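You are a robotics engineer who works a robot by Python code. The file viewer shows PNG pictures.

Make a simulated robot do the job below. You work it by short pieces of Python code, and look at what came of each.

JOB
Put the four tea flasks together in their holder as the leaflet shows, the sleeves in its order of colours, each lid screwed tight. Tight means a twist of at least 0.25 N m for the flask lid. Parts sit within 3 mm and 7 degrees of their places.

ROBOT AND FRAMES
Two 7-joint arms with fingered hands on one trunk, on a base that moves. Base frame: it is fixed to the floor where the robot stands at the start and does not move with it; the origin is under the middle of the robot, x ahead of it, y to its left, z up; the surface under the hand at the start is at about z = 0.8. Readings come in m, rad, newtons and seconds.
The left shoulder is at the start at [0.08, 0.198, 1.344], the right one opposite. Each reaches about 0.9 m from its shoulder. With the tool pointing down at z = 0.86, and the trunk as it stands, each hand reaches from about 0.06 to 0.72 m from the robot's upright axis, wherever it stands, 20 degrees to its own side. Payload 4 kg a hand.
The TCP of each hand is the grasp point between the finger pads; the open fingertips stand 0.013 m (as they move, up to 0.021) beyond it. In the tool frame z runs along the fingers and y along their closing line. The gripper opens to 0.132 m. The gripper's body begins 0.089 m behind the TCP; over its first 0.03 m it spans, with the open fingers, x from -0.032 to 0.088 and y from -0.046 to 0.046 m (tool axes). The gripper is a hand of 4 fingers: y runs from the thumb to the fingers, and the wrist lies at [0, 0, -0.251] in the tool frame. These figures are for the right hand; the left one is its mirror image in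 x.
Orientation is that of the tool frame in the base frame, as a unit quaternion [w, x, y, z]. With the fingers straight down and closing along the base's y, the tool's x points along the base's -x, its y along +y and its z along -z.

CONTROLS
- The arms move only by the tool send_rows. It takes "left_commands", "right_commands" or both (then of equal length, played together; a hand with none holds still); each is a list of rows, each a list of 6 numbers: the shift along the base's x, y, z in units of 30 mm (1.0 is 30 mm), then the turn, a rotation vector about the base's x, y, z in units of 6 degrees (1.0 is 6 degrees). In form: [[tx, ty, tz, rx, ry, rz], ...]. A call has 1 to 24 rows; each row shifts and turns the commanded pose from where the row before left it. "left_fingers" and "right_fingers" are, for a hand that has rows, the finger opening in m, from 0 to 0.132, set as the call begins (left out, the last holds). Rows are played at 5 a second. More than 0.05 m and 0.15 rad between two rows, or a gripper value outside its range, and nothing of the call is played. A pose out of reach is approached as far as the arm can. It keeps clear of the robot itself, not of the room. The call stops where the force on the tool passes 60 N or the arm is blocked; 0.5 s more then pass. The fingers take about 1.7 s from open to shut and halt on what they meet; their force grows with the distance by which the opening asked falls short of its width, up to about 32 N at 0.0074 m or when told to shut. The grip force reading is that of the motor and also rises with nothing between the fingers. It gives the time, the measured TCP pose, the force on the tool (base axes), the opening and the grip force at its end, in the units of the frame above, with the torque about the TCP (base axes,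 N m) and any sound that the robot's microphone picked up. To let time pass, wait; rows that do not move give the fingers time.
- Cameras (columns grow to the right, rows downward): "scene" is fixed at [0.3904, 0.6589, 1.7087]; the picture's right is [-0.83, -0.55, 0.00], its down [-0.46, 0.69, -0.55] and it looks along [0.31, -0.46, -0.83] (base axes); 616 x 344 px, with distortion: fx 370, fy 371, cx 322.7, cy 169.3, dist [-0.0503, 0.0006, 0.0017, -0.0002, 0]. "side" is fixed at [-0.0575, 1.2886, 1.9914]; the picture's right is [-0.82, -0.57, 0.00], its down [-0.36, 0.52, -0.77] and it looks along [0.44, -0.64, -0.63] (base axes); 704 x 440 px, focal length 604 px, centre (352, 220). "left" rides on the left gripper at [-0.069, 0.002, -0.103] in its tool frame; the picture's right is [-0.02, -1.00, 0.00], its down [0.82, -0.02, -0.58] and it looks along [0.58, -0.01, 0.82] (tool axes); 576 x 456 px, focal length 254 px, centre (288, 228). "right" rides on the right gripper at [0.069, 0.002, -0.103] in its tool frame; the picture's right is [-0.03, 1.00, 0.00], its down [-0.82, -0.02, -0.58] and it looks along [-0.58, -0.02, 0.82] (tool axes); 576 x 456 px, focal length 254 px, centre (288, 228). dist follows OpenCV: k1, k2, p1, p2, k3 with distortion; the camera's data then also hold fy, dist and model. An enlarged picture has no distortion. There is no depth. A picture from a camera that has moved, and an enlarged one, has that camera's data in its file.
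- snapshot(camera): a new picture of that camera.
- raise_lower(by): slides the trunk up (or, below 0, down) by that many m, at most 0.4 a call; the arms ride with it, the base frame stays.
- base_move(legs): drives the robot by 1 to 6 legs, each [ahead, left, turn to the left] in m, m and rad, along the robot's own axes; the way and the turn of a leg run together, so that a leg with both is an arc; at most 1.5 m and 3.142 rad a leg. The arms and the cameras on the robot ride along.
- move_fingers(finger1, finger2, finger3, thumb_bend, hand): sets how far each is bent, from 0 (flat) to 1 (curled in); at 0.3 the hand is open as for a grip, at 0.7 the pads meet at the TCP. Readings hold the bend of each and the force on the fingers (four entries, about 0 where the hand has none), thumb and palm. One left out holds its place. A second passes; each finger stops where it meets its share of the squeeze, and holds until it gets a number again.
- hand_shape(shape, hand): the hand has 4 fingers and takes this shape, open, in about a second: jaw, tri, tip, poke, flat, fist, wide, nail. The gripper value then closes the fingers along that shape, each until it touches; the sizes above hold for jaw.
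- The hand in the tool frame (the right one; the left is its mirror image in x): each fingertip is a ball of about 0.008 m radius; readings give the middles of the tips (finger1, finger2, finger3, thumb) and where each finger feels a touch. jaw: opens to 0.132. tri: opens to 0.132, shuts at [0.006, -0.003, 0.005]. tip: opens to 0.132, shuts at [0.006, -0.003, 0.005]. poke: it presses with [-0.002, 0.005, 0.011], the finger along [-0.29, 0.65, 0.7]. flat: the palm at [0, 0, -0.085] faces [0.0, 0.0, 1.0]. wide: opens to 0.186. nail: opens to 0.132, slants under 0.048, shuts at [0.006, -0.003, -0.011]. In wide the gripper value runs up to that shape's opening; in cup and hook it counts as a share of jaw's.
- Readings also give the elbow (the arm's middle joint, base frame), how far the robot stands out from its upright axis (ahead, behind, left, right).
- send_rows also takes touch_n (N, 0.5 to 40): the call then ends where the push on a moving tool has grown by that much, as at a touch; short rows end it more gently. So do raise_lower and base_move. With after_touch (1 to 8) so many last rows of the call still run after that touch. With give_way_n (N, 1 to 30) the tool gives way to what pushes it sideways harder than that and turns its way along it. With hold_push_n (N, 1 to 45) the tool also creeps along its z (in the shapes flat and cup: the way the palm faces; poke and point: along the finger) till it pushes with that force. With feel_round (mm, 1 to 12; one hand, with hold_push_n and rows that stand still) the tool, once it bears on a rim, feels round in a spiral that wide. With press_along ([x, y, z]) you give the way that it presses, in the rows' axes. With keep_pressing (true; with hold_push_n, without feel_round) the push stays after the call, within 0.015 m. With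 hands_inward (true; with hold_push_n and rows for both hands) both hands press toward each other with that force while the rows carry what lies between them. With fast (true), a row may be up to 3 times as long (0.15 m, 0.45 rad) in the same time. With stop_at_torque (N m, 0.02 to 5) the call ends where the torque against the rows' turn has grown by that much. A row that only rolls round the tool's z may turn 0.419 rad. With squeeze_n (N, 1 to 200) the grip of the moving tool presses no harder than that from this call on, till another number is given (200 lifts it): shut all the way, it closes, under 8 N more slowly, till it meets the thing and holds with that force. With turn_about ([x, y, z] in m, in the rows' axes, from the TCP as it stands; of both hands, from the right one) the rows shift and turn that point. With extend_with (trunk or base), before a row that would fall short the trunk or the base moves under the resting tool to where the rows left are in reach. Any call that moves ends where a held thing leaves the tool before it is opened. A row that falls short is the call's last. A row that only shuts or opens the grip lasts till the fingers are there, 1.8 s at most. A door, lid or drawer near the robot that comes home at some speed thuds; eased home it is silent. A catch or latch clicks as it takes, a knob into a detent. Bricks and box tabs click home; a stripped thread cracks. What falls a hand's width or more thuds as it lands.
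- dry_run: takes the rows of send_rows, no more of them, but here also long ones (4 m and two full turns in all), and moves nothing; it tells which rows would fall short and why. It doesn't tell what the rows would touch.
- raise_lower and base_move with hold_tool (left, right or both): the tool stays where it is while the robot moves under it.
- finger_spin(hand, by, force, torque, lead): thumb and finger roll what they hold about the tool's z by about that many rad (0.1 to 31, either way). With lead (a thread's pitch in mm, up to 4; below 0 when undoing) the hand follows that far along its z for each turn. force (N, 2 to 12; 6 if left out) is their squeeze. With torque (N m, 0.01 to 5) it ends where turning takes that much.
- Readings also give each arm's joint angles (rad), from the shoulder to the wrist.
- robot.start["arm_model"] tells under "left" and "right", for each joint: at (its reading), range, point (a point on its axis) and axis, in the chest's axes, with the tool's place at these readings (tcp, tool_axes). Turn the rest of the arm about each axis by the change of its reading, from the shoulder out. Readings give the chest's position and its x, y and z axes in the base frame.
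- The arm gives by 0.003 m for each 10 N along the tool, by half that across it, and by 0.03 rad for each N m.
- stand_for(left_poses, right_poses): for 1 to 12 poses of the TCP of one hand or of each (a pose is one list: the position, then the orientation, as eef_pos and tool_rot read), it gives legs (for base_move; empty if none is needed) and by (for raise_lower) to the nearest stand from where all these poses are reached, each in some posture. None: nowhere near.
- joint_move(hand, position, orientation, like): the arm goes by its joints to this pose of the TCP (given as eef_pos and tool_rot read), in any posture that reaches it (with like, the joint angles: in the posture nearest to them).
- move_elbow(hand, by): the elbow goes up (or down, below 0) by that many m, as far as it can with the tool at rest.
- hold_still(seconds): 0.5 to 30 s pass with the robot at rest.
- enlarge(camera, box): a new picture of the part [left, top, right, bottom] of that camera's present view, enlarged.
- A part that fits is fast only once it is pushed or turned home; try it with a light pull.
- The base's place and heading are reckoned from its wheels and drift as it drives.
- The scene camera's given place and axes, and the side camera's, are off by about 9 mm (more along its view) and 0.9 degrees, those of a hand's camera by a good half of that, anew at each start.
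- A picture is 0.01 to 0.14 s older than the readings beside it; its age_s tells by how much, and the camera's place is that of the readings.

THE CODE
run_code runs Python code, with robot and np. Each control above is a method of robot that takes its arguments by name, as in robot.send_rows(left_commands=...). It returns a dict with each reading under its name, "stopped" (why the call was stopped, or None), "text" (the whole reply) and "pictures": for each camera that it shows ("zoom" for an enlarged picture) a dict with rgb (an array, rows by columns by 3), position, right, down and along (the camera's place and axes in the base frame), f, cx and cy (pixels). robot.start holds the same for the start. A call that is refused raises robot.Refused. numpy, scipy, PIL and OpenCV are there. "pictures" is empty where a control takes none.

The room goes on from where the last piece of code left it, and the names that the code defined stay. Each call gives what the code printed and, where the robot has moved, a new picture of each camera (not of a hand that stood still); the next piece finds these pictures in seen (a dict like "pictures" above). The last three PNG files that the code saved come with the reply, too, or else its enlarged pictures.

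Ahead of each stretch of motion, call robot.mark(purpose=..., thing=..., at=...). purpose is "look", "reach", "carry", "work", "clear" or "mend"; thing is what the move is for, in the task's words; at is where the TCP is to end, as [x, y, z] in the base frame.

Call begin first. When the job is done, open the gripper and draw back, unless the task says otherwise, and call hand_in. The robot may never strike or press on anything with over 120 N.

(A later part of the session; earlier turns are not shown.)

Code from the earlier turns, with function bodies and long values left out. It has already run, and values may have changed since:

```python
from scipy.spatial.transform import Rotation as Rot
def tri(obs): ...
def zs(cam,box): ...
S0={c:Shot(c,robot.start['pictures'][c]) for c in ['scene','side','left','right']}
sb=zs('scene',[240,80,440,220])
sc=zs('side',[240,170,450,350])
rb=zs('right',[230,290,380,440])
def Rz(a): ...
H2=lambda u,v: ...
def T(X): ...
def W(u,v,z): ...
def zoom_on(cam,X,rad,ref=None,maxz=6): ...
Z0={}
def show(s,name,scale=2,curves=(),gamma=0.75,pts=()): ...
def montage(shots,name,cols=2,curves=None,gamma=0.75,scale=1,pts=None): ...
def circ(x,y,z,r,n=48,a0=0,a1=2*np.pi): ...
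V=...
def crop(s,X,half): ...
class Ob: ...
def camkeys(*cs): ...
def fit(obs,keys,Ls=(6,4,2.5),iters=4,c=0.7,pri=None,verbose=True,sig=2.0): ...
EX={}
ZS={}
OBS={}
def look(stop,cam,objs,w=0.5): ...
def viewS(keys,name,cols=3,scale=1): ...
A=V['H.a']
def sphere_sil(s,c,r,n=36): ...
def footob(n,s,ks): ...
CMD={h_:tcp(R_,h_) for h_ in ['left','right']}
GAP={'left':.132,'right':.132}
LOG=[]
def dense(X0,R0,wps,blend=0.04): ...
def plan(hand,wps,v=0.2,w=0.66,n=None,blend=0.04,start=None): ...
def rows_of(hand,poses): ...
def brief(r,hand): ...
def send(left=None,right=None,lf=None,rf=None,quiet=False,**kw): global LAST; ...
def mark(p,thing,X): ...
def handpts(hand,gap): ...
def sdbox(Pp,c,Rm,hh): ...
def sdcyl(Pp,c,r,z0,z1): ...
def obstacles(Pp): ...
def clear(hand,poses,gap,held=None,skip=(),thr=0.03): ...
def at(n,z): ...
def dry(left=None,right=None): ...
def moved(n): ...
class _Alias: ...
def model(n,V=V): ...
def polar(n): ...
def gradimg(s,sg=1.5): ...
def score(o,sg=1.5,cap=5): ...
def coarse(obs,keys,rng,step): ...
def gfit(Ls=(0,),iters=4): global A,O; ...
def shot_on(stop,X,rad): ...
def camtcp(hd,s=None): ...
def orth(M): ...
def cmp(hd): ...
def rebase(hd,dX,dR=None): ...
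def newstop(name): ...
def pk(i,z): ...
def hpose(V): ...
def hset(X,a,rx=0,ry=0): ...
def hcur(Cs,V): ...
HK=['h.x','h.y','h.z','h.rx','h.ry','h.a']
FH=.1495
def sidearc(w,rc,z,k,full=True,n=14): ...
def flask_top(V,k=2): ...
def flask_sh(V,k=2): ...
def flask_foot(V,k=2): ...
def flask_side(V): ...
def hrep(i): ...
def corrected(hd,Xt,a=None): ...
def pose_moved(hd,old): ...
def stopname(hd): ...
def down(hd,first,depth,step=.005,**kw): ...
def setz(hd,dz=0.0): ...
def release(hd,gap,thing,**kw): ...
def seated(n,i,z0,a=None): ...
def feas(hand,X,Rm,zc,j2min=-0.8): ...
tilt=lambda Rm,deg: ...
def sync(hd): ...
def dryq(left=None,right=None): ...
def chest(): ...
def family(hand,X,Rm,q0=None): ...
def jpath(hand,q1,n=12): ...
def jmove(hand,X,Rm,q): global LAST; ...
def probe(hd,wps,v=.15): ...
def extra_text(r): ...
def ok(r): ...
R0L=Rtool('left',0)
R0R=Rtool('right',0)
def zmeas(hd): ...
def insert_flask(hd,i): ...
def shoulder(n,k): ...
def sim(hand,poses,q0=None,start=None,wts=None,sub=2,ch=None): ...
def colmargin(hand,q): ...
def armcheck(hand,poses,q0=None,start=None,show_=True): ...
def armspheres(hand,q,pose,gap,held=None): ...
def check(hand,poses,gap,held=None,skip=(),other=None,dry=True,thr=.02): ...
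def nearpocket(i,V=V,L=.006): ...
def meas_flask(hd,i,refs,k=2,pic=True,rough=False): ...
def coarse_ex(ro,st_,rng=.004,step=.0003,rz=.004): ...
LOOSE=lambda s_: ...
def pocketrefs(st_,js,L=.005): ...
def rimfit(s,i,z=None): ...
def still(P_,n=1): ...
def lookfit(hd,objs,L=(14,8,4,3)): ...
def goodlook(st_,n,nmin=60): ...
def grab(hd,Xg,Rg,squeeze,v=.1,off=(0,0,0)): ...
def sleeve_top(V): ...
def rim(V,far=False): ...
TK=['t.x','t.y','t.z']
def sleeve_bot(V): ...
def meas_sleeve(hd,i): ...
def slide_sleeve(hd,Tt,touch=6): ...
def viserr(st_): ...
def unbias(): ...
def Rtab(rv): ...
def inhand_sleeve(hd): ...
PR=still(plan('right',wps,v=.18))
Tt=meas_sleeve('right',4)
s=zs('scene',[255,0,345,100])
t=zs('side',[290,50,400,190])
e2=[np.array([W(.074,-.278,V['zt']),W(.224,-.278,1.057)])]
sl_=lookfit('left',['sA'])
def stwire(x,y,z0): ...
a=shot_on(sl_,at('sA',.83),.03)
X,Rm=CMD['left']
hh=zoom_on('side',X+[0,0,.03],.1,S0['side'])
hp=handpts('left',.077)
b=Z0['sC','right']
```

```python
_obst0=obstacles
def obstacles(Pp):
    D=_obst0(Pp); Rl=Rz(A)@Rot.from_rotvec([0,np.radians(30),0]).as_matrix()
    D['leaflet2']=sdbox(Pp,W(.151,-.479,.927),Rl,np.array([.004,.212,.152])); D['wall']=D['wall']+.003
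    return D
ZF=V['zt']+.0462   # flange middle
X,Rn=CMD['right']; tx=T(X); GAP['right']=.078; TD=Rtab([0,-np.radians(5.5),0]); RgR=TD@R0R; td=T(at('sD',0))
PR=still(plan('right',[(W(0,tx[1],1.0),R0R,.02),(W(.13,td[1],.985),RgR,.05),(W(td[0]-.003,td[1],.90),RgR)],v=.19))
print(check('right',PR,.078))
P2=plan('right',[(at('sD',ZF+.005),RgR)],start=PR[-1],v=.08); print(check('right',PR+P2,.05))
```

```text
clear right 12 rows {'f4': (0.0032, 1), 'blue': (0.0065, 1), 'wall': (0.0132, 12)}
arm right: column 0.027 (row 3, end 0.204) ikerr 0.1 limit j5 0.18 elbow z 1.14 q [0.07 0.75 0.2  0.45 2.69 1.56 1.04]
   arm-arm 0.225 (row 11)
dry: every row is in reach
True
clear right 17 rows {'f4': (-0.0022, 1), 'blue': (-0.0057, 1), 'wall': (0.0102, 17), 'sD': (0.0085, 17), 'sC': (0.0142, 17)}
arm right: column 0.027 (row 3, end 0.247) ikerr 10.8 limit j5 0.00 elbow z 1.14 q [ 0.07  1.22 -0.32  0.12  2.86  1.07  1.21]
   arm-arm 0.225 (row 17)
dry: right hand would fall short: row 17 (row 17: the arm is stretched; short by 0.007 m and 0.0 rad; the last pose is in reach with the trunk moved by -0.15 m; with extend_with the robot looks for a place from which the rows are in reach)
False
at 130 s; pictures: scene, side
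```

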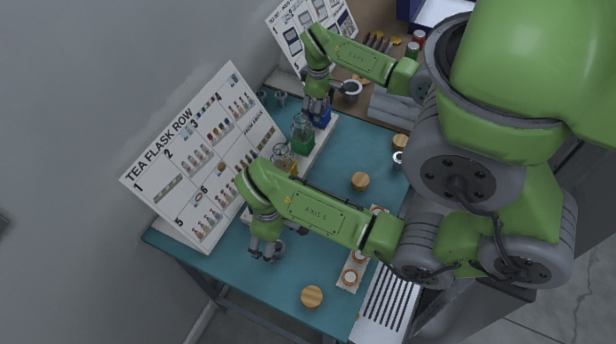

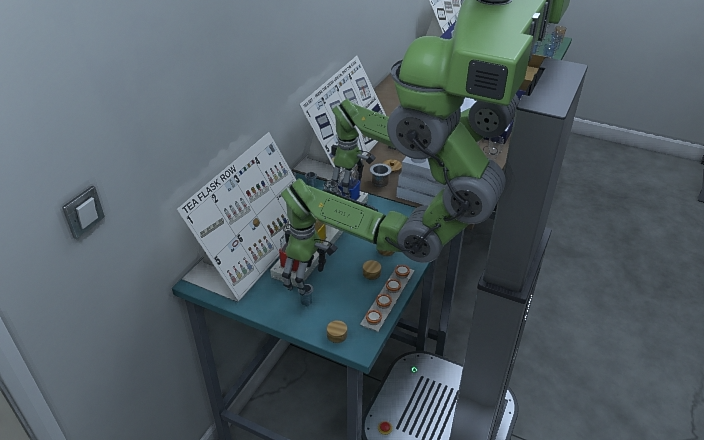

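```python
PR=still(plan('right',[(W(0,tx[1],1.0),R0R,.02),(W(.13,td[1],.99),RgR,.05),(W(td[0]-.005,td[1],.935),RgR)],v=.19))
if check('right',PR,.078):
    release('right',.078,'blue sleeve')
    mark('reach','strainer',at('sD',ZF+.005))
    r=send(right=PR); cmp('right')
    sr_=lookfit('right',['sD','sC']); d=viserr(sr_)
```

```text
clear right 12 rows {'f4': (0.0031, 1), 'blue': (0.0065, 1), 'wall': (0.0152, 12)}
arm right: column 0.026 (row 4, end 0.191) ikerr 0.1 limit j5 0.25 elbow z 1.14 q [0.07 0.65 0.35 0.53 2.61 1.73 0.97]
   arm-arm 0.225 (row 11)
dry: every row is in reach
right t=134.2 T=[ 0.2113 -0.1787  0.9364] err(mm,table)=[-2.3 -0.3  1.4] rot(mrad)=[-1.  8. -1.] F=[ 0.7  0.5 -1. ] M=[0.02 0.01 0.  ] gap=0.0771 grip=0.0 ff=[0.0, 0.0, 0.1, 0.1, 0.0, 0.0] q=[0.07 0.62 0.36 0.58 2.6  1.77 0.95] chestz=1.4257 stopped=None
   cam-tcp err [-3.3 -0.7  0.9] rot [-1.  8. -1.]
r35 {'sD': (60, 0.44), 'sC': (42, 0.25)} extra(table) [-1.3  2.2  1.1] [ 0.1  0.1 -0. ]
   seen err [-4.7  1.4  2. ]
at 134 s; pictures: scene, right, side, 519_zoom.png, 520_zoom.png
```

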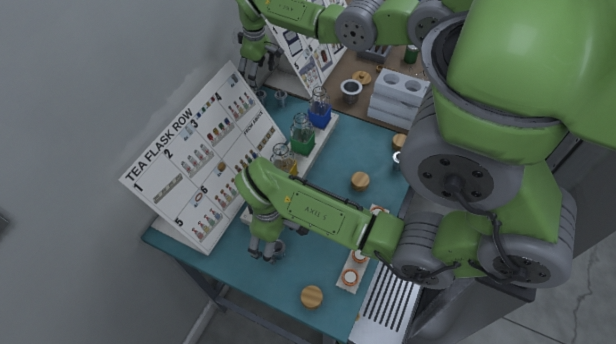

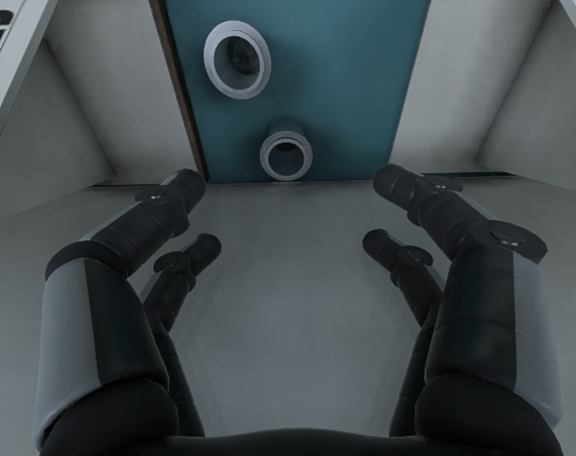

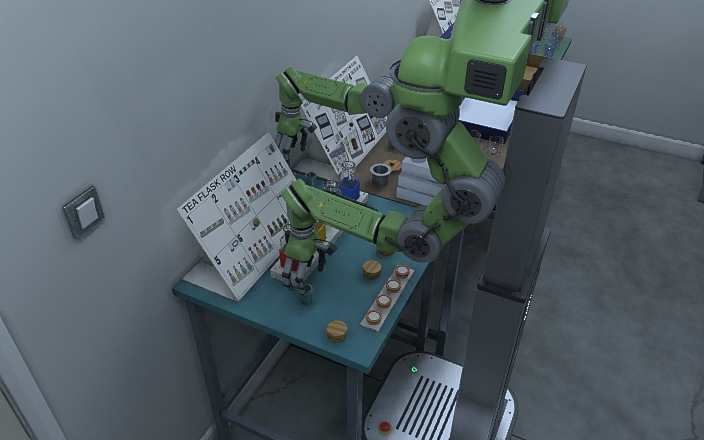

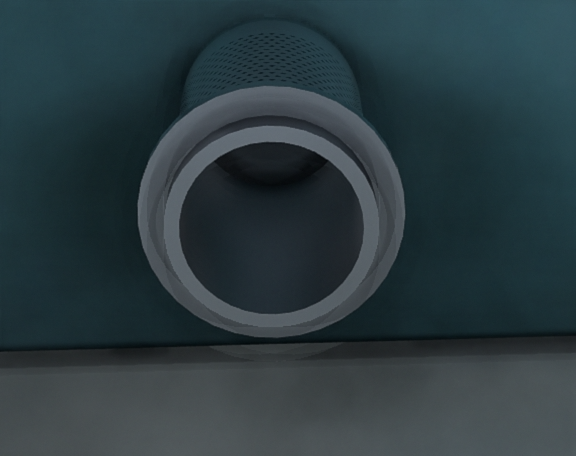

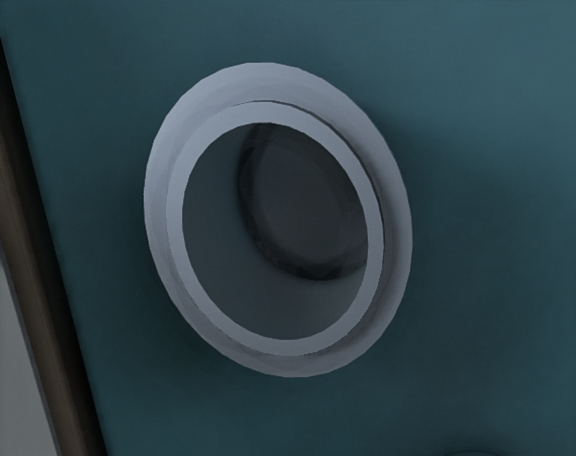

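```python
def lookfit(hd,objs,L=(6,4,3),rng=.005):
    st_=stopname(hd); look(st_,hd,objs); ob=[OBS[st_,n] for n in objs if (st_,n) in OBS]
    coarse(ob,[f'@{st_}.0',f'@{st_}.1',f'@{st_}.2'],[rng,rng,.003],[.0005,.0005,.0015])
    fit(ob,camkeys(st_),Ls=L,verbose=False,pri={f'@{st_}.{i}':(0,.003 if i<3 else .0012) for i in range(6)})
    print(st_,{o.name:(len(o.res()),float(np.median(np.abs(o.res())).round(2))) for o in ob if len(o.res())},'extra(table)',np.round(Rz(-A)@EX[st_][:3]*1000,1),np.round(EX[st_][3:]*1000,1)); return st_
del OBS[sr_,'sD'],OBS[sr_,'sC']
mark('reach','strainer',at('sA',ZF+.005))
r=robot.raise_lower(by=-0.043); LAST=r; extra_text(r)
for hd in ['left','right']:
    CMD[hd]=(CMD[hd][0]-[0,0,.043],CMD[hd][1]); brief(r,hd); cmp(hd)
sl_=lookfit('left',['sA']); dL=viserr(sl_); sr_=lookfit('right',['sD']); dR=viserr(sr_)
viewS([(sl_,'sA'),(sr_,'sD')],'a.png',2)
```

```text
left t=135.4 T=[-0.0899  0.2572  0.8527] err(mm,table)=[-1.6  0.4  0.7] rot(mrad)=[-2.  0. -5.] F=[ 1.2  1.  -0.5] M=[0.   0.01 0.  ] gap=0.077 grip=0.0 ff=[0.0, 0.0, 0.0, 0.0, 0.0, 0.1] q=[ 0.   -0.74  1.07  1.33  0.69 -2.04 -0.89] chestz=1.384 stopped=None
   cam-tcp err [-1.3 -0.  -0.2] rot [-2. -2. -6.]
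right t=135.4 T=[ 0.2124 -0.1778  0.8928] err(mm,table)=[-1.1  0.6  0.8] rot(mrad)=[-1.  2. -1.] F=[ 0.   0.2 -0.7] M=[-0.03  0.01  0.  ] gap=0.0771 grip=0.0 ff=[0.0, 0.0, 0.0, 0.0, 0.0, 0.0] q=[0.07 0.62 0.36 0.58 2.6  1.76 0.96] chestz=1.384 stopped=None
   cam-tcp err [-2.8 -0.5  0.7] rot [-4.  3.  1.]
l36 {'sA': (98, 0.09)} extra(table) [0.6 0.3 1.6] [ 0. -0.  0.]
   seen err [-0.7  0.2  1.4]
r37 {'sD': (96, 0.07)} extra(table) [-1.5  3.   1.7] [ 0.1 -0.   0. ]
   seen err [-4.3  2.5  2.4]
at 135 s; pictures: scene, right, left, side, a.png
```

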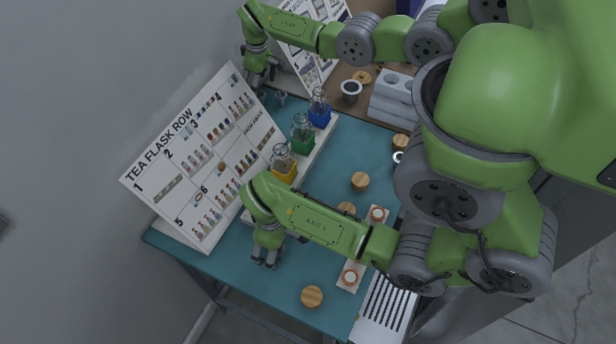

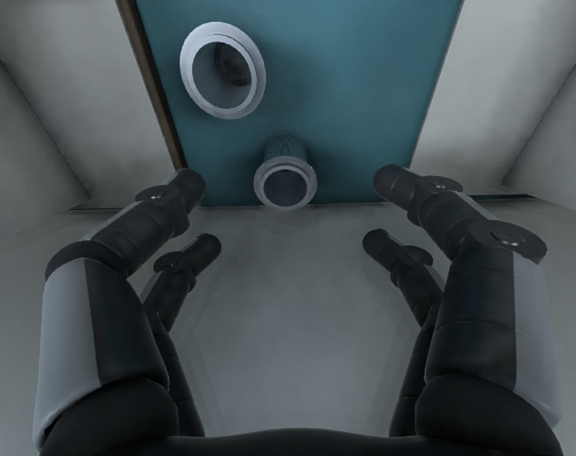

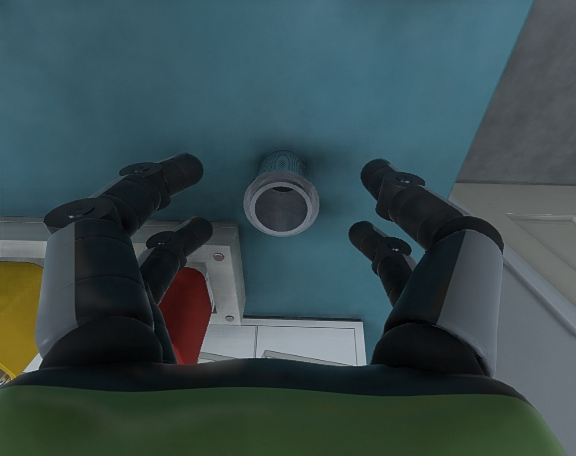

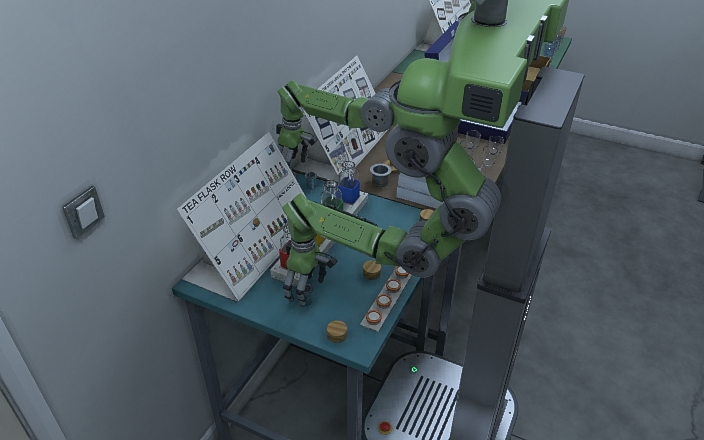

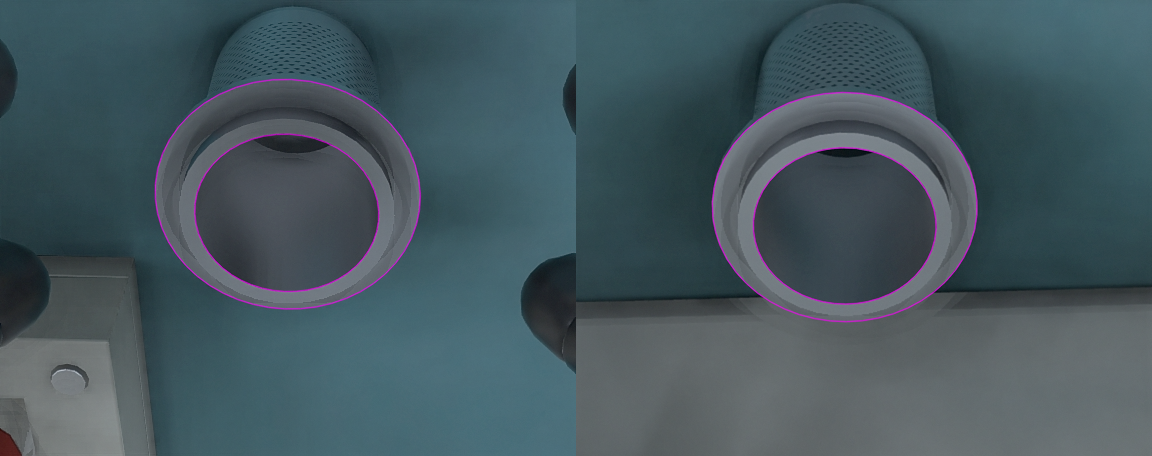

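```python
def tipfit(st_,name):
    ref=ZS[st_,'full']; hd=ref.cam; X,Rm=camtcp(hd,ref); g=LAST[hd+'_finger_gap']/2+.008
    V.update({'k.x':0,'k.y':0,'k.z':0,'k.r':.0082,'k.g':g}); obs=[]; e0=EX[st_].copy(); EX[st_][:]=0
    for sx in(-1,1):
        for sy in(-1,1):
            c0=X+Rm@[sx*.018,sy*g,.005]; s=shot_on(st_,c0,.016)
            C=sphere_sil(s,c0,.008,72); dd=Rm@np.array([0,-sy*.7,.7]); w_=(C-C.mean(0))@dd; ph=np.argmax(w_); idx=(ph+np.arange(-17,18))%72
            obs.append(Ob(s,lambda V,s=s,sx=sx,sy=sy,idx=idx:[sphere_sil(s,X+Rm@[sx*.018+V['k.x'],sy*V['k.g']+V['k.y'],.005+V['k.z']],V['k.r'],72)[idx]]))
    coarse(obs,['k.x','k.y','k.z'],.003,.0006); fit(obs,['k.x','k.y','k.z','k.r','k.g'],Ls=(10,6,4)); print(g)
    montage([o.s for o in obs],name,4,[o.fn(V) for o in obs],gamma=.5,scale=.7); EX[st_][:]=e0
tipfit(sl_,'a.png'); tipfit(sr_,'b.png'); print(LAST['left_fingertips'],LAST['right_fingertips'])
```

```text
n 128 med 0.81 k.x=-0.0015(0.1) k.y=0.0003(0.0) k.z=0.0031(0.2) k.r=0.0081(0.1) k.g=0.0467(0.1)
0.0465
n 124 med 1.39 k.x=-0.0000(0.1) k.y=0.0006(0.0) k.z=0.0021(0.2) k.r=0.0081(0.1) k.g=0.0461(0.1)
0.04655
[[-0.0178, 0.046, 0.0048], [0.0174, 0.0468, 0.0054], [0.0183, -0.0472, 0.0049], [-0.0188, -0.0457, 0.005]] [[0.0181, 0.0465, 0.0052], [-0.0176, 0.0474, 0.005], [-0.0177, -0.0472, 0.0048], [0.0194, -0.0473, 0.0046]]
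at 135 s; pictures: a.png, b.png
```

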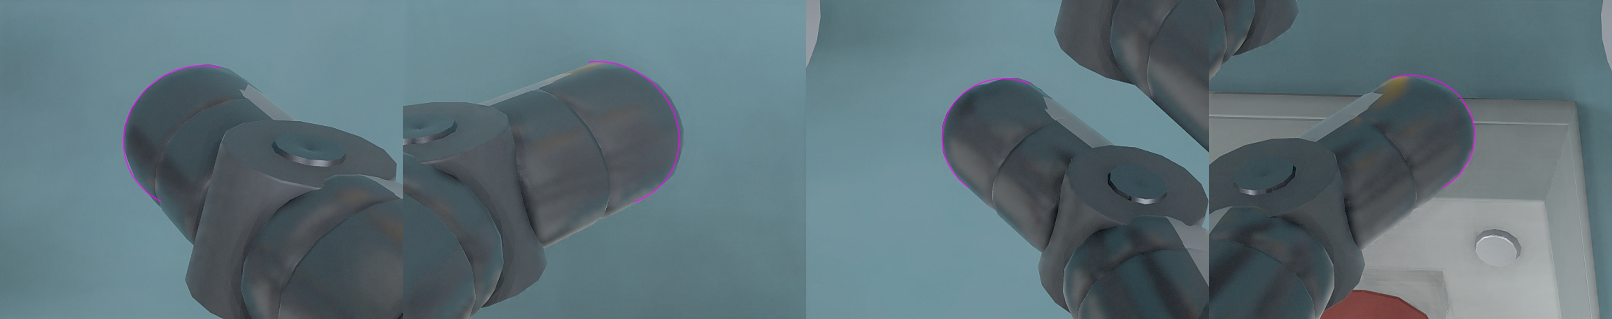

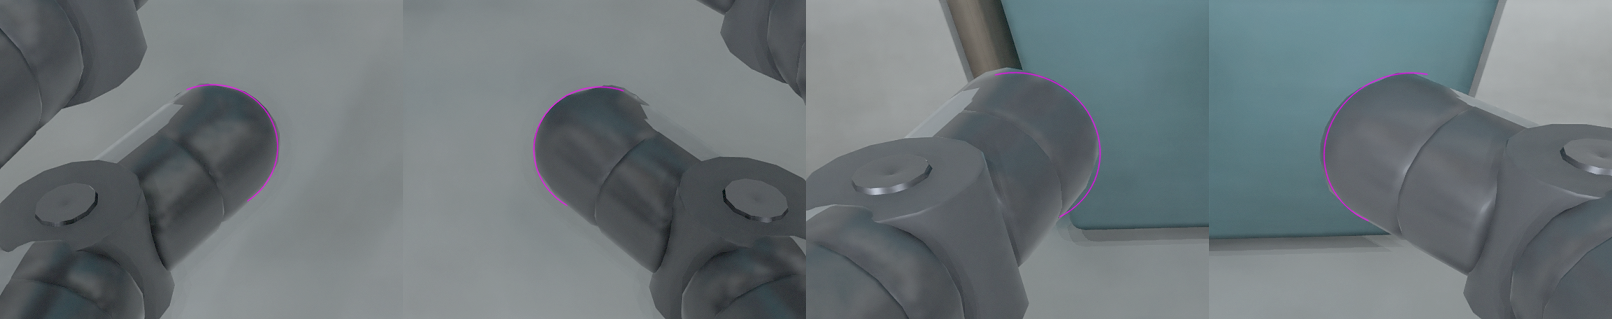

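```python
K={'left':np.array([-.0014,.0003,.003]),'right':np.array([0,.0005,.0022])}
def tip_target(hd,Xb,Rg,d): return Xb-Rg@(K[hd]+[0,0,.005])-Rz(A)@np.array(d)/1000
def pinch(hd,Xb,Rg,d,squeeze,pre=.048,v=.08):
    Xg=tip_target(hd,Xb,Rg,d); P_=plan(hd,[(Xg,Rg)],v=v)
    if len(P_)<2: P_=still(P_)
    clear(hd,P_,pre,thr=.012); r=send(**{hd:P_,hd[0]+'f':pre})
    if not r['stopped'] and np.linalg.norm(np.array(r[hd+'_eef_pos'])-Xg)<.0045:
        r=send(**{hd:[CMD[hd]],hd[0]+'f':0.0},squeeze_n=squeeze); print(r[hd+'_fingertips'])
    else: print('NOT CLOSED')
    return r
rebase('left',[0,0,0],[-1,0,-4])
r=pinch('left',at('sA',ZF-.0003),R0L,dL,8)
```

```text
clear left 2 rows {'sA': (0.0072, 1)}
left t=136.3 T=[-0.0884  0.2568  0.8496] err(mm,table)=[-2.1  0.   0.9] rot(mrad)=[-2.  0. -5.] F=[-0.2  0.7 -0.4] M=[0. 0. 0.] gap=0.0481 grip=0.0 ff=[0.1, 0.0, 0.0, 0.0, 0.0, 0.0] q=[ 0.   -0.73  1.06  1.32  0.68 -2.03 -0.9 ] chestz=1.384 stopped=None
left t=137.8 T=[-0.0885  0.2568  0.8495] err(mm,table)=[-2.2  0.   0.8] rot(mrad)=[-2.  0. -5.] F=[-0.4 -0.5 -0.1] M=[0.   0.   0.01] gap=0.0203 grip=8.0 ff=[3.7, 4.8, 3.1, 0.1, 4.4, 0.0] q=[ 0.   -0.73  1.06  1.32  0.68 -2.03 -0.9 ] chestz=1.384 stopped=None
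   >> left_touch: [[-0.0137, 0.0124, 0.0032], [0.014, 0.0108, 0.003], [0.0135, -0.0103, 0.0038], [-0.0147, -0.013, 0.0008]]
[[-0.0179, 0.0162, 0.0037], [0.0178, 0.016, 0.0038], [0.0177, -0.0147, 0.0041], [-0.0192, -0.0156, 0.0042]]
at 138 s; pictures: scene, left, side
```

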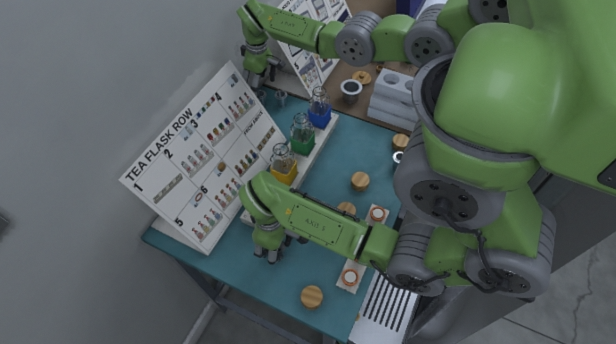

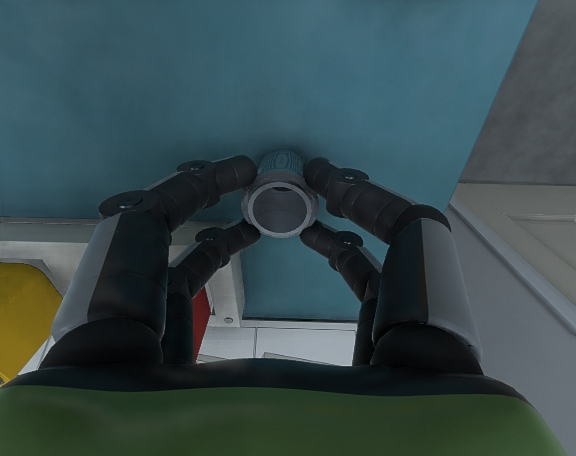

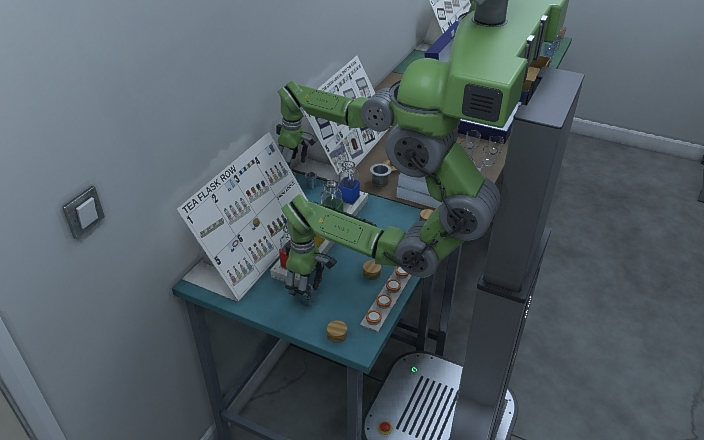

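```python
st_=stopname('left'); look(st_,'left',[]); a=shot_on(st_,at('sA',.84),.04)
b=zoom_on('side',at('sA',.84),.03,S0['side']); b=crop(b,at('sA',.835),110); c=crop(zoom_on('scene',at('sA',.84),.03,S0['scene']),at('sA',.835),110)
X,Rm=camtcp('left'); tips=[X+Rm@(np.array(t)+K['left']) for t in LAST['left_fingertips']]
show(a,'a.png',2,stwire(V['sA.x'],V['sA.y'],V['zt'])[:5]+[sphere_sil(a,t,.008) for t in tips],gamma=.5)
montage([b,c],'b.png',2,scale=4,gamma=.55)
```

```text
at 138 s; pictures: a.png, b.png
```

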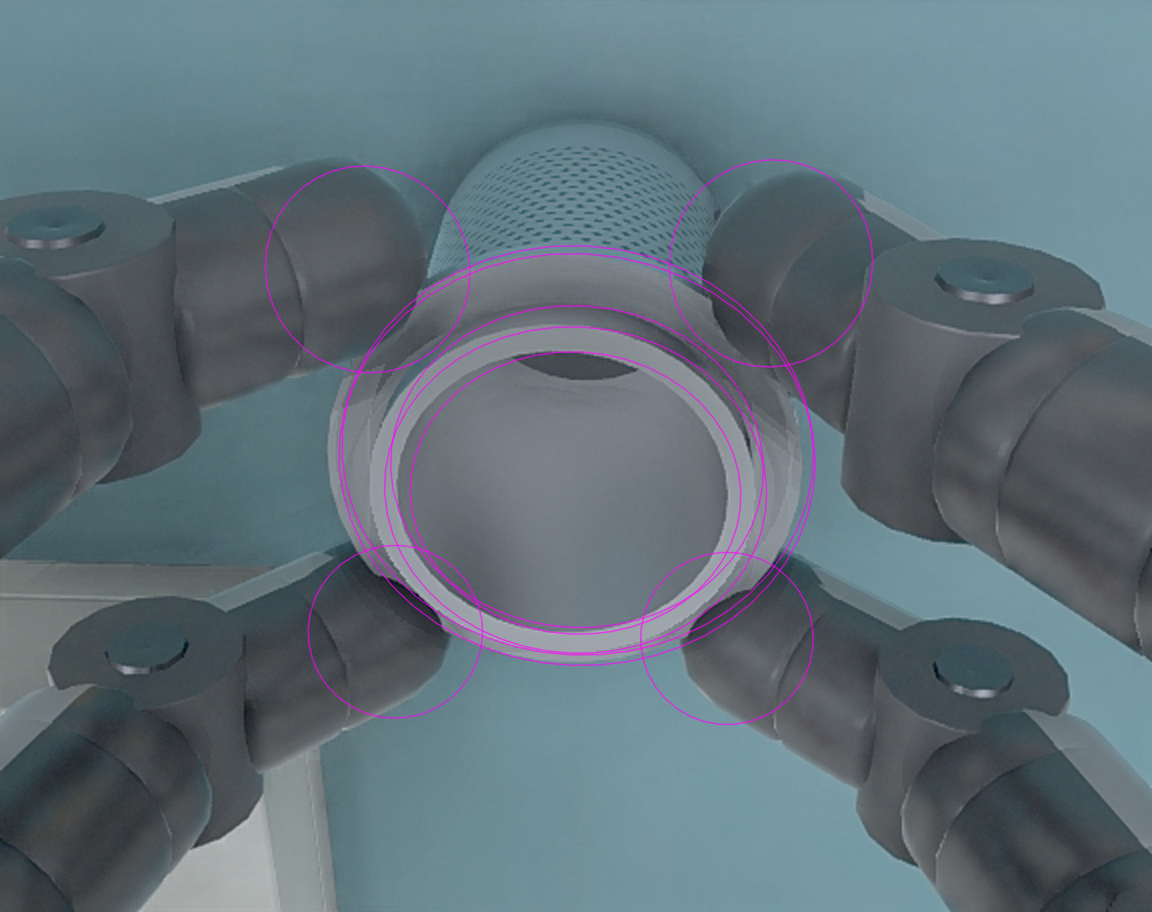

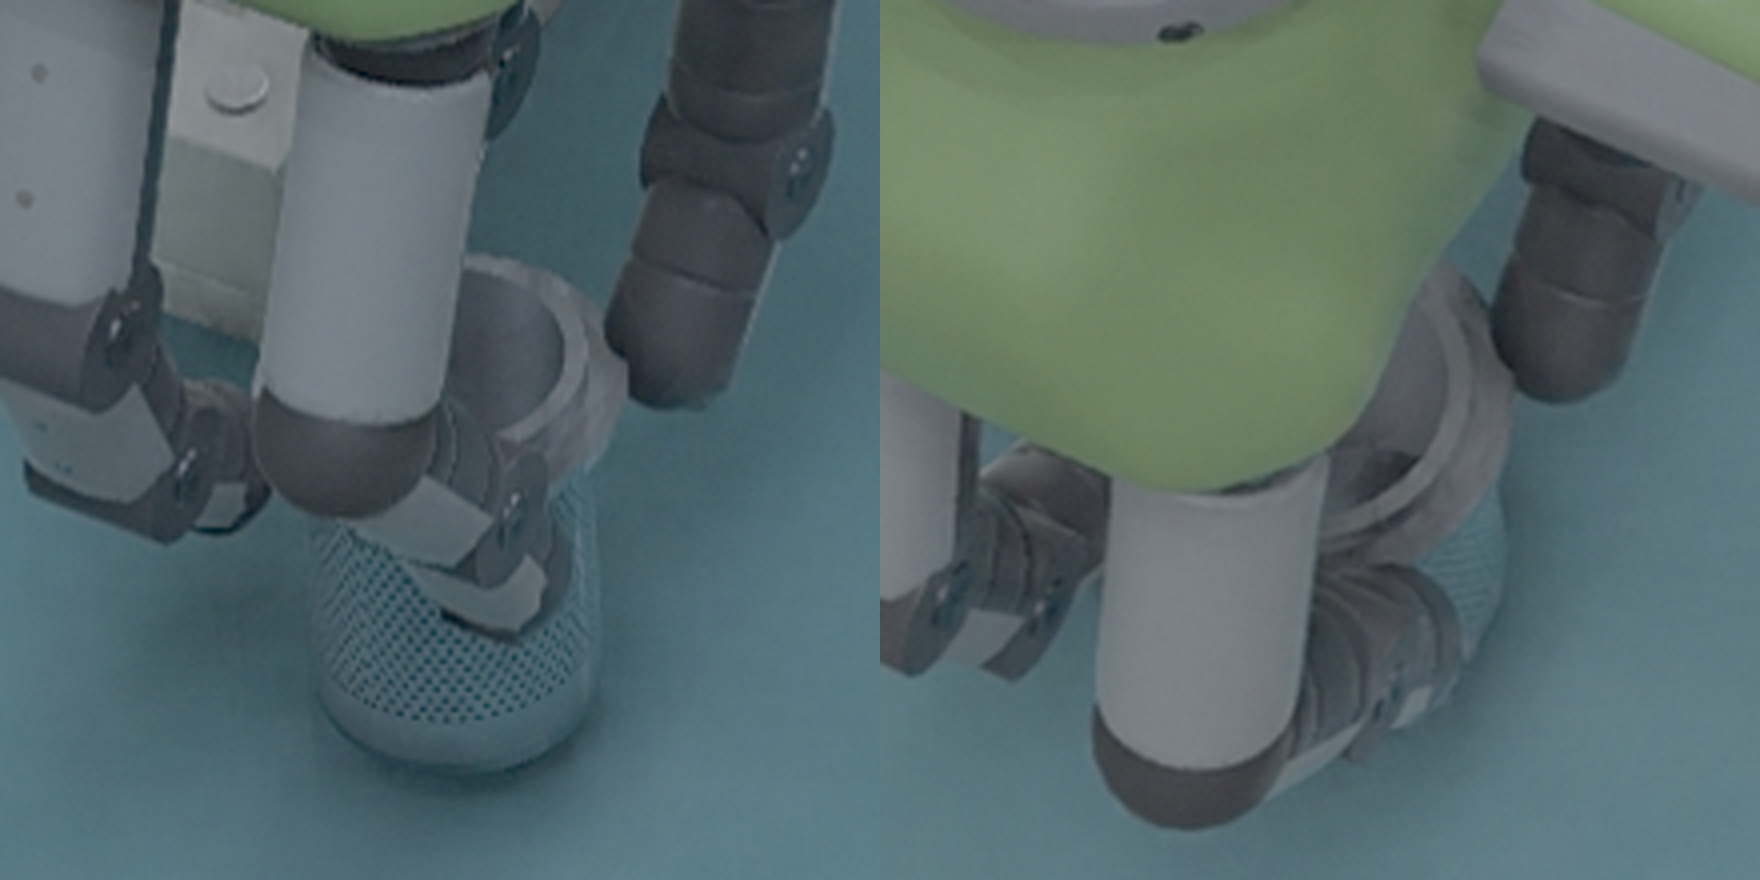

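```python
heldT=np.array([[0,0,z,.0165] for z in(.012,.025,.038)])
ZR=V['H.zf']+FH
ta=T(at('sA',0)); hs=CMD['left'][0][2]+.001-V['zt']   # TCP above the strainer's bottom
print(hs)
wps=[(W(ta[0]+.003,ta[1]-.002,.90),R0L,.03),(W(-.05,.205,1.02),R0L,.025),(pk(1,ZR+hs+.014)-Rz(A)@[-.0014,0,0],R0L,.008),(pk(1,ZR+hs+.005)-Rz(A)@[-.0014,0,0],R0L)]
PL=still(plan('left',wps,v=.17))
if check('left',PL,.03,heldT,skip=['sA','table']):
    mark('carry','strainer',pk(1,.962)); r=send(left=PL); cmp('left')
    st_=stopname('left'); look(st_,'left',[]); a=shot_on(st_,pk(1,.975),.04); show(a,'a.png',2,gamma=.6)
```

```text
0.05345181023584045
clear left 10 rows {'f1': (0.0028, 9)}
arm left: column 0.007 (row 1, end 0.039) ikerr 0.1 limit j3 0.01 elbow z 1.12 q [-0.22 -0.48  1.55  0.88  1.01 -2.53 -0.35]
   arm-arm 0.225 (row 9)
dry: every row is in reach
left t=140.2 T=[0.0015 0.1721 1.0147] err(mm,table)=[0.1 0.4 2.5] rot(mrad)=[-2.  2. -5.] F=[-0.6 -0.4 -0.5] M=[0.02 0.01 0.01] gap=0.0169 grip=8.4 ff=[5.2, 4.9, 4.4, 0.0, 4.6, 0.0] q=[-0.22 -0.46  1.49  0.96  1.09 -2.63 -0.26] chestz=1.383 stopped=None
   >> left_touch: [[-0.0136, 0.0082, 0.0028], [0.0146, 0.0102, 0.001], [0.014, -0.0069, 0.0028], [-0.0145, -0.0098, -0.0011]]
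   cam-tcp err [-1.6  0.5  3. ] rot [-1.  0. -4.]
at 140 s; pictures: scene, left, side, a.png
```

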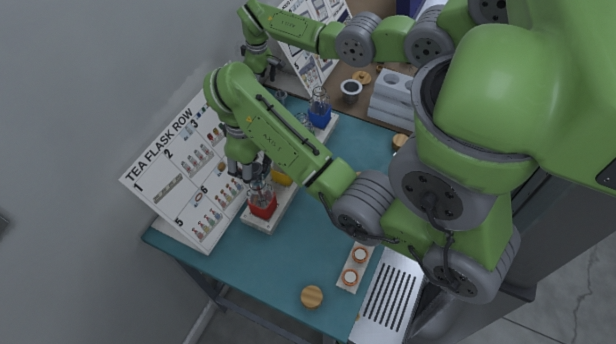

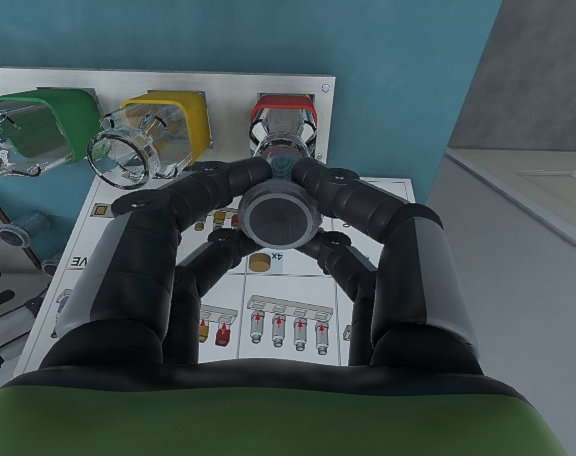

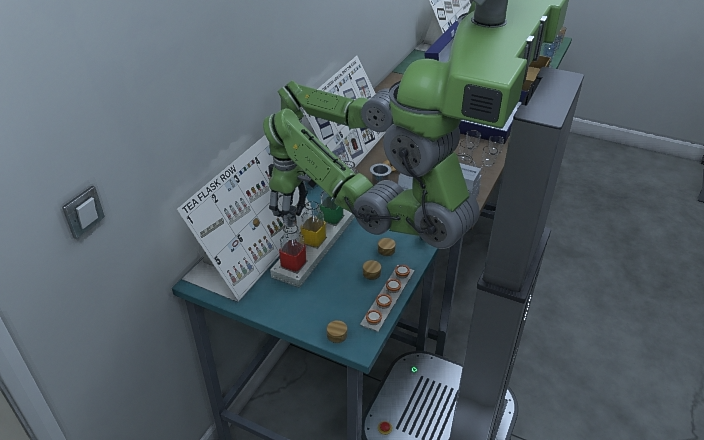

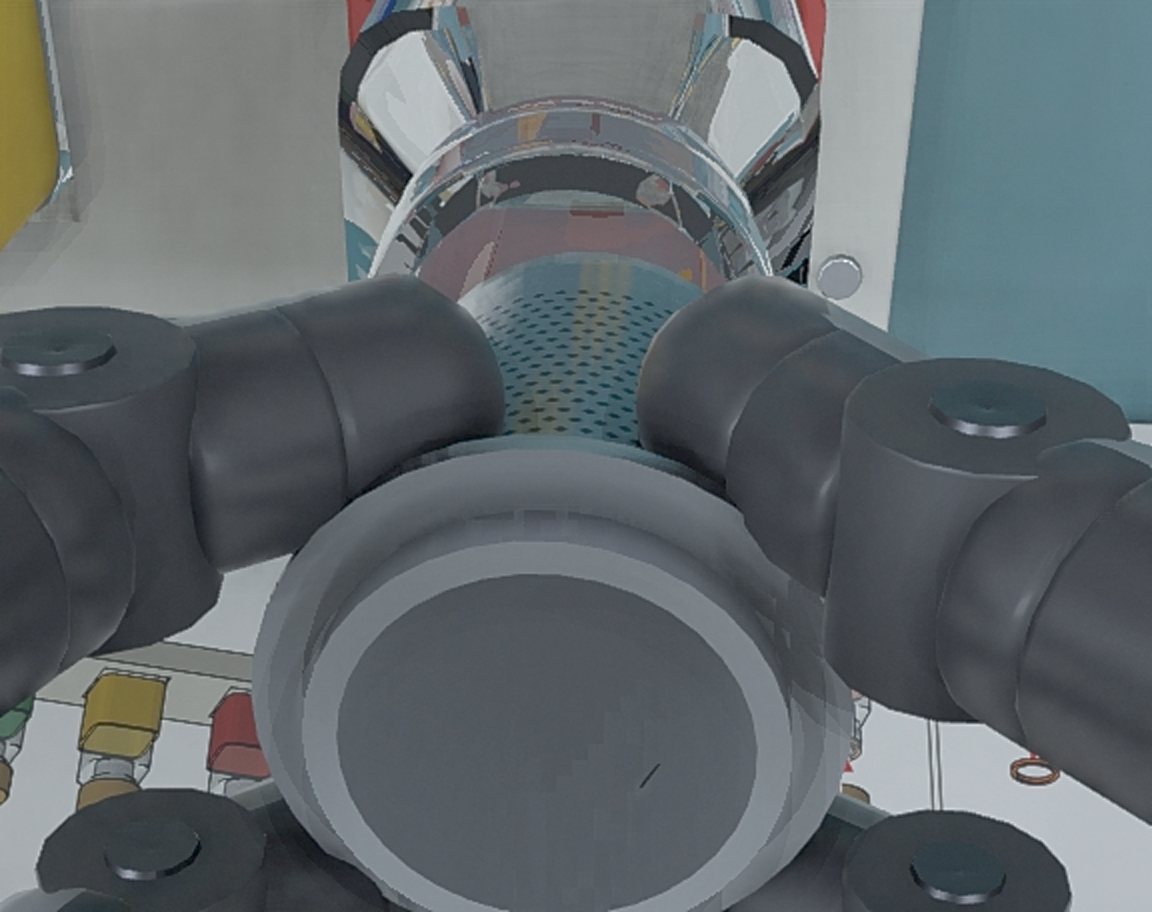

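```python
def st_top(V): return hcur([circ(0,0,.051,V['st.ri']),circ(0,0,.051,.016),circ(0,0,V['st.zf']-V['st.z']+.051,V['st.rf'])],V)
def camdir(s,X):
    d=s.pose()[0]-X; return np.arctan2(d[1],d[0])
V['st.zb']=.0025
def st_bot(V,a0,half=.9): return hcur([circ(0,0,V['st.zb'],V['st.rb'],24,a0-V['h.a']-half,a0-V['h.a']+half)],V)
def rimnear(V,a0,half=1.0): return [circ(V['t.x'],V['t.y'],V['t.z'],r,30,a0-half,a0+half) for r in (V['fl.ro'],V['fl.ri'])]
def shoulder_t(V,a0):
    k=int(np.round((a0-A)/(np.pi/2)))%4
    return [sidearc(V['fl.wb'],V['fl.rb'],.117-FH,k)@Rz(A).T+[V['t.x'],V['t.y'],V['t.z']]]
def meas_rim(st_,i,half=1.0,s=None):
    V['t.x'],V['t.y'],V['t.z']=pk(i,ZR); s=s or shot_on(st_,pk(i,ZR-.008),.036); a0=camdir(s,pk(i,ZR))
    oR=Ob(s,lambda V:rimnear(V,a0,half)); oS=Ob(s,lambda V:shoulder_t(V,a0),w=.4)
    coarse([oR,oS],TK,[.005,.005,.003],[.0005,.0005,.001]); sd=fit([oR,oS],TK,Ls=(4,3),verbose=False,pri={'t.z':(ZR,.001)})
    Tt=np.array([V[k] for k in TK]); print('rim',[(len(o.res()),np.median(np.abs(o.res())).round(2)) for o in (oR,oS)],'vs nominal',np.round(Rz(-A)@(Tt-pk(i,ZR))*1000,1),'sd',np.round([1000*sd[k] for k in TK],2))
    return Tt,s,a0,oR.fn(V)+oS.fn(V)
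def meas_strainer(hd,i,search=True):
    st_=stopname(hd); look(st_,hd,[]); X,Rm=hpose(V); Tt,sR,a0,cR=meas_rim(st_,i)
    sT=shot_on(st_,X+[0,0,.055],.034); oT=Ob(sT,st_top,[1,0,0])
    coarse([oT],['h.x','h.y','h.z'],[.005,.005,.012] if search else .003,[.0007,.0007,.001] if search else .0005); fit([oT],['h.x','h.y','h.z'],Ls=(8,4),verbose=False)
    fit([oT],HK[:5],Ls=(5,3),verbose=False); X,Rm=hpose(V); print('top only',np.round(Rz(-A)@(X-Tt)*1000,2),np.round([V['h.rx'],V['h.ry']],3))
    oB=Ob(sR,lambda V:st_bot(V,a0)); fit([oT,oB],HK[:5],Ls=(12,6,3),verbose=False); X,Rm=hpose(V)
    print('strainer',[(len(o.res()),np.median(np.abs(o.res())).round(2)) for o in (oT,oB)],'bottom vs rim',np.round(Rz(-A)@(X-Tt)*1000,2),'tilt',np.round([V['h.rx'],V['h.ry']],3))
    montage([sT,sR],'a.png',2,[st_top(V),cR+st_bot(V,a0)],scale=1.4,gamma=.6); return Tt
hset(CMD['left'][0]+[0,0,-hs+.009],A); Tt=meas_strainer('left',1)
```

```text
rim [(62, np.float64(0.26)), (19, np.float64(0.39))] vs nominal [ 0.3 -1.4  0. ] sd [0.24 0.08 0.83]
top only [-3.35  2.68 19.16] [0.035 0.031]
strainer [(141, np.float64(0.47)), (19, np.float64(0.18))] bottom vs rim [-3.03  2.69 19.  ] tilt [0.036 0.027]
at 140 s; pictures: a.png
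```

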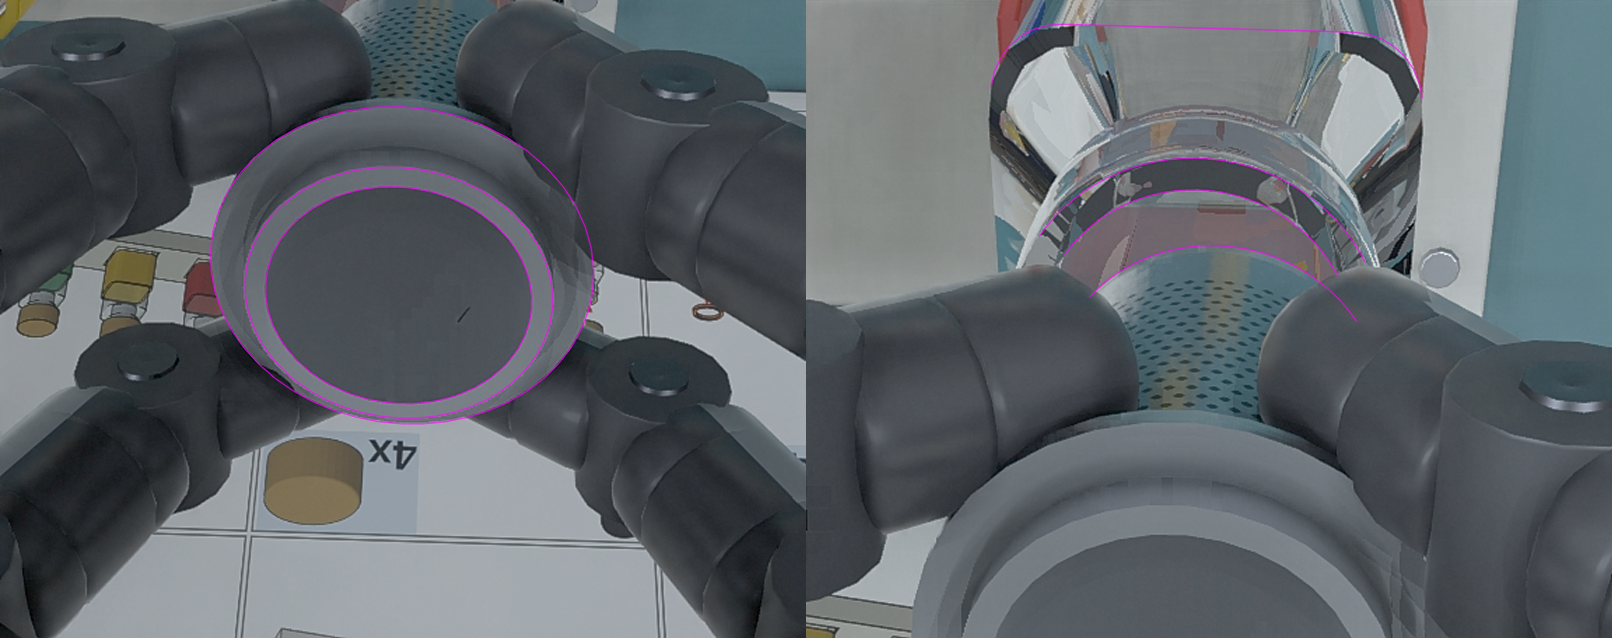

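```python
old=CMD['left']; tg=corrected('left',np.r_[Tt[:2],Tt[2]+.003],a=V['h.a'])
r=send(left=still(plan('left',[tg],n=3))); pose_moved('left',old); Tt=meas_strainer('left',1,False)
```

```text
left t=141.1 T=[0.0036 0.17   0.9986] err(mm,table)=[ 0.3 -0.5  2.2] rot(mrad)=[-2. -1. -5.] F=[0.1 0.1 0.4] M=[0. 0. 0.] gap=0.0159 grip=8.0 ff=[5.8, 5.2, 5.0, 0.1, 5.7, 0.0] q=[-0.21 -0.46  1.39  1.05  1.05 -2.54 -0.34] chestz=1.3842 stopped=None
   >> left_touch: [[-0.0141, 0.0079, 0.0027], [0.0127, 0.0103, 0.0007], [0.0135, -0.0063, 0.0032], [-0.014, -0.0113, -0.0011]]
rim [(55, np.float64(0.33)), (17, np.float64(0.5))] vs nominal [ 1.1 -2.5 -0.1] sd [0.28 0.1  0.82]
top only [ 0.13 -0.24  0.37] [-0.002  0.004]
strainer [(141, np.float64(0.46)), (19, np.float64(0.05))] bottom vs rim [ 0.36 -0.24  0.26] tilt [-0.002  0.001]
at 141 s; pictures: scene, left, side, a.png
```

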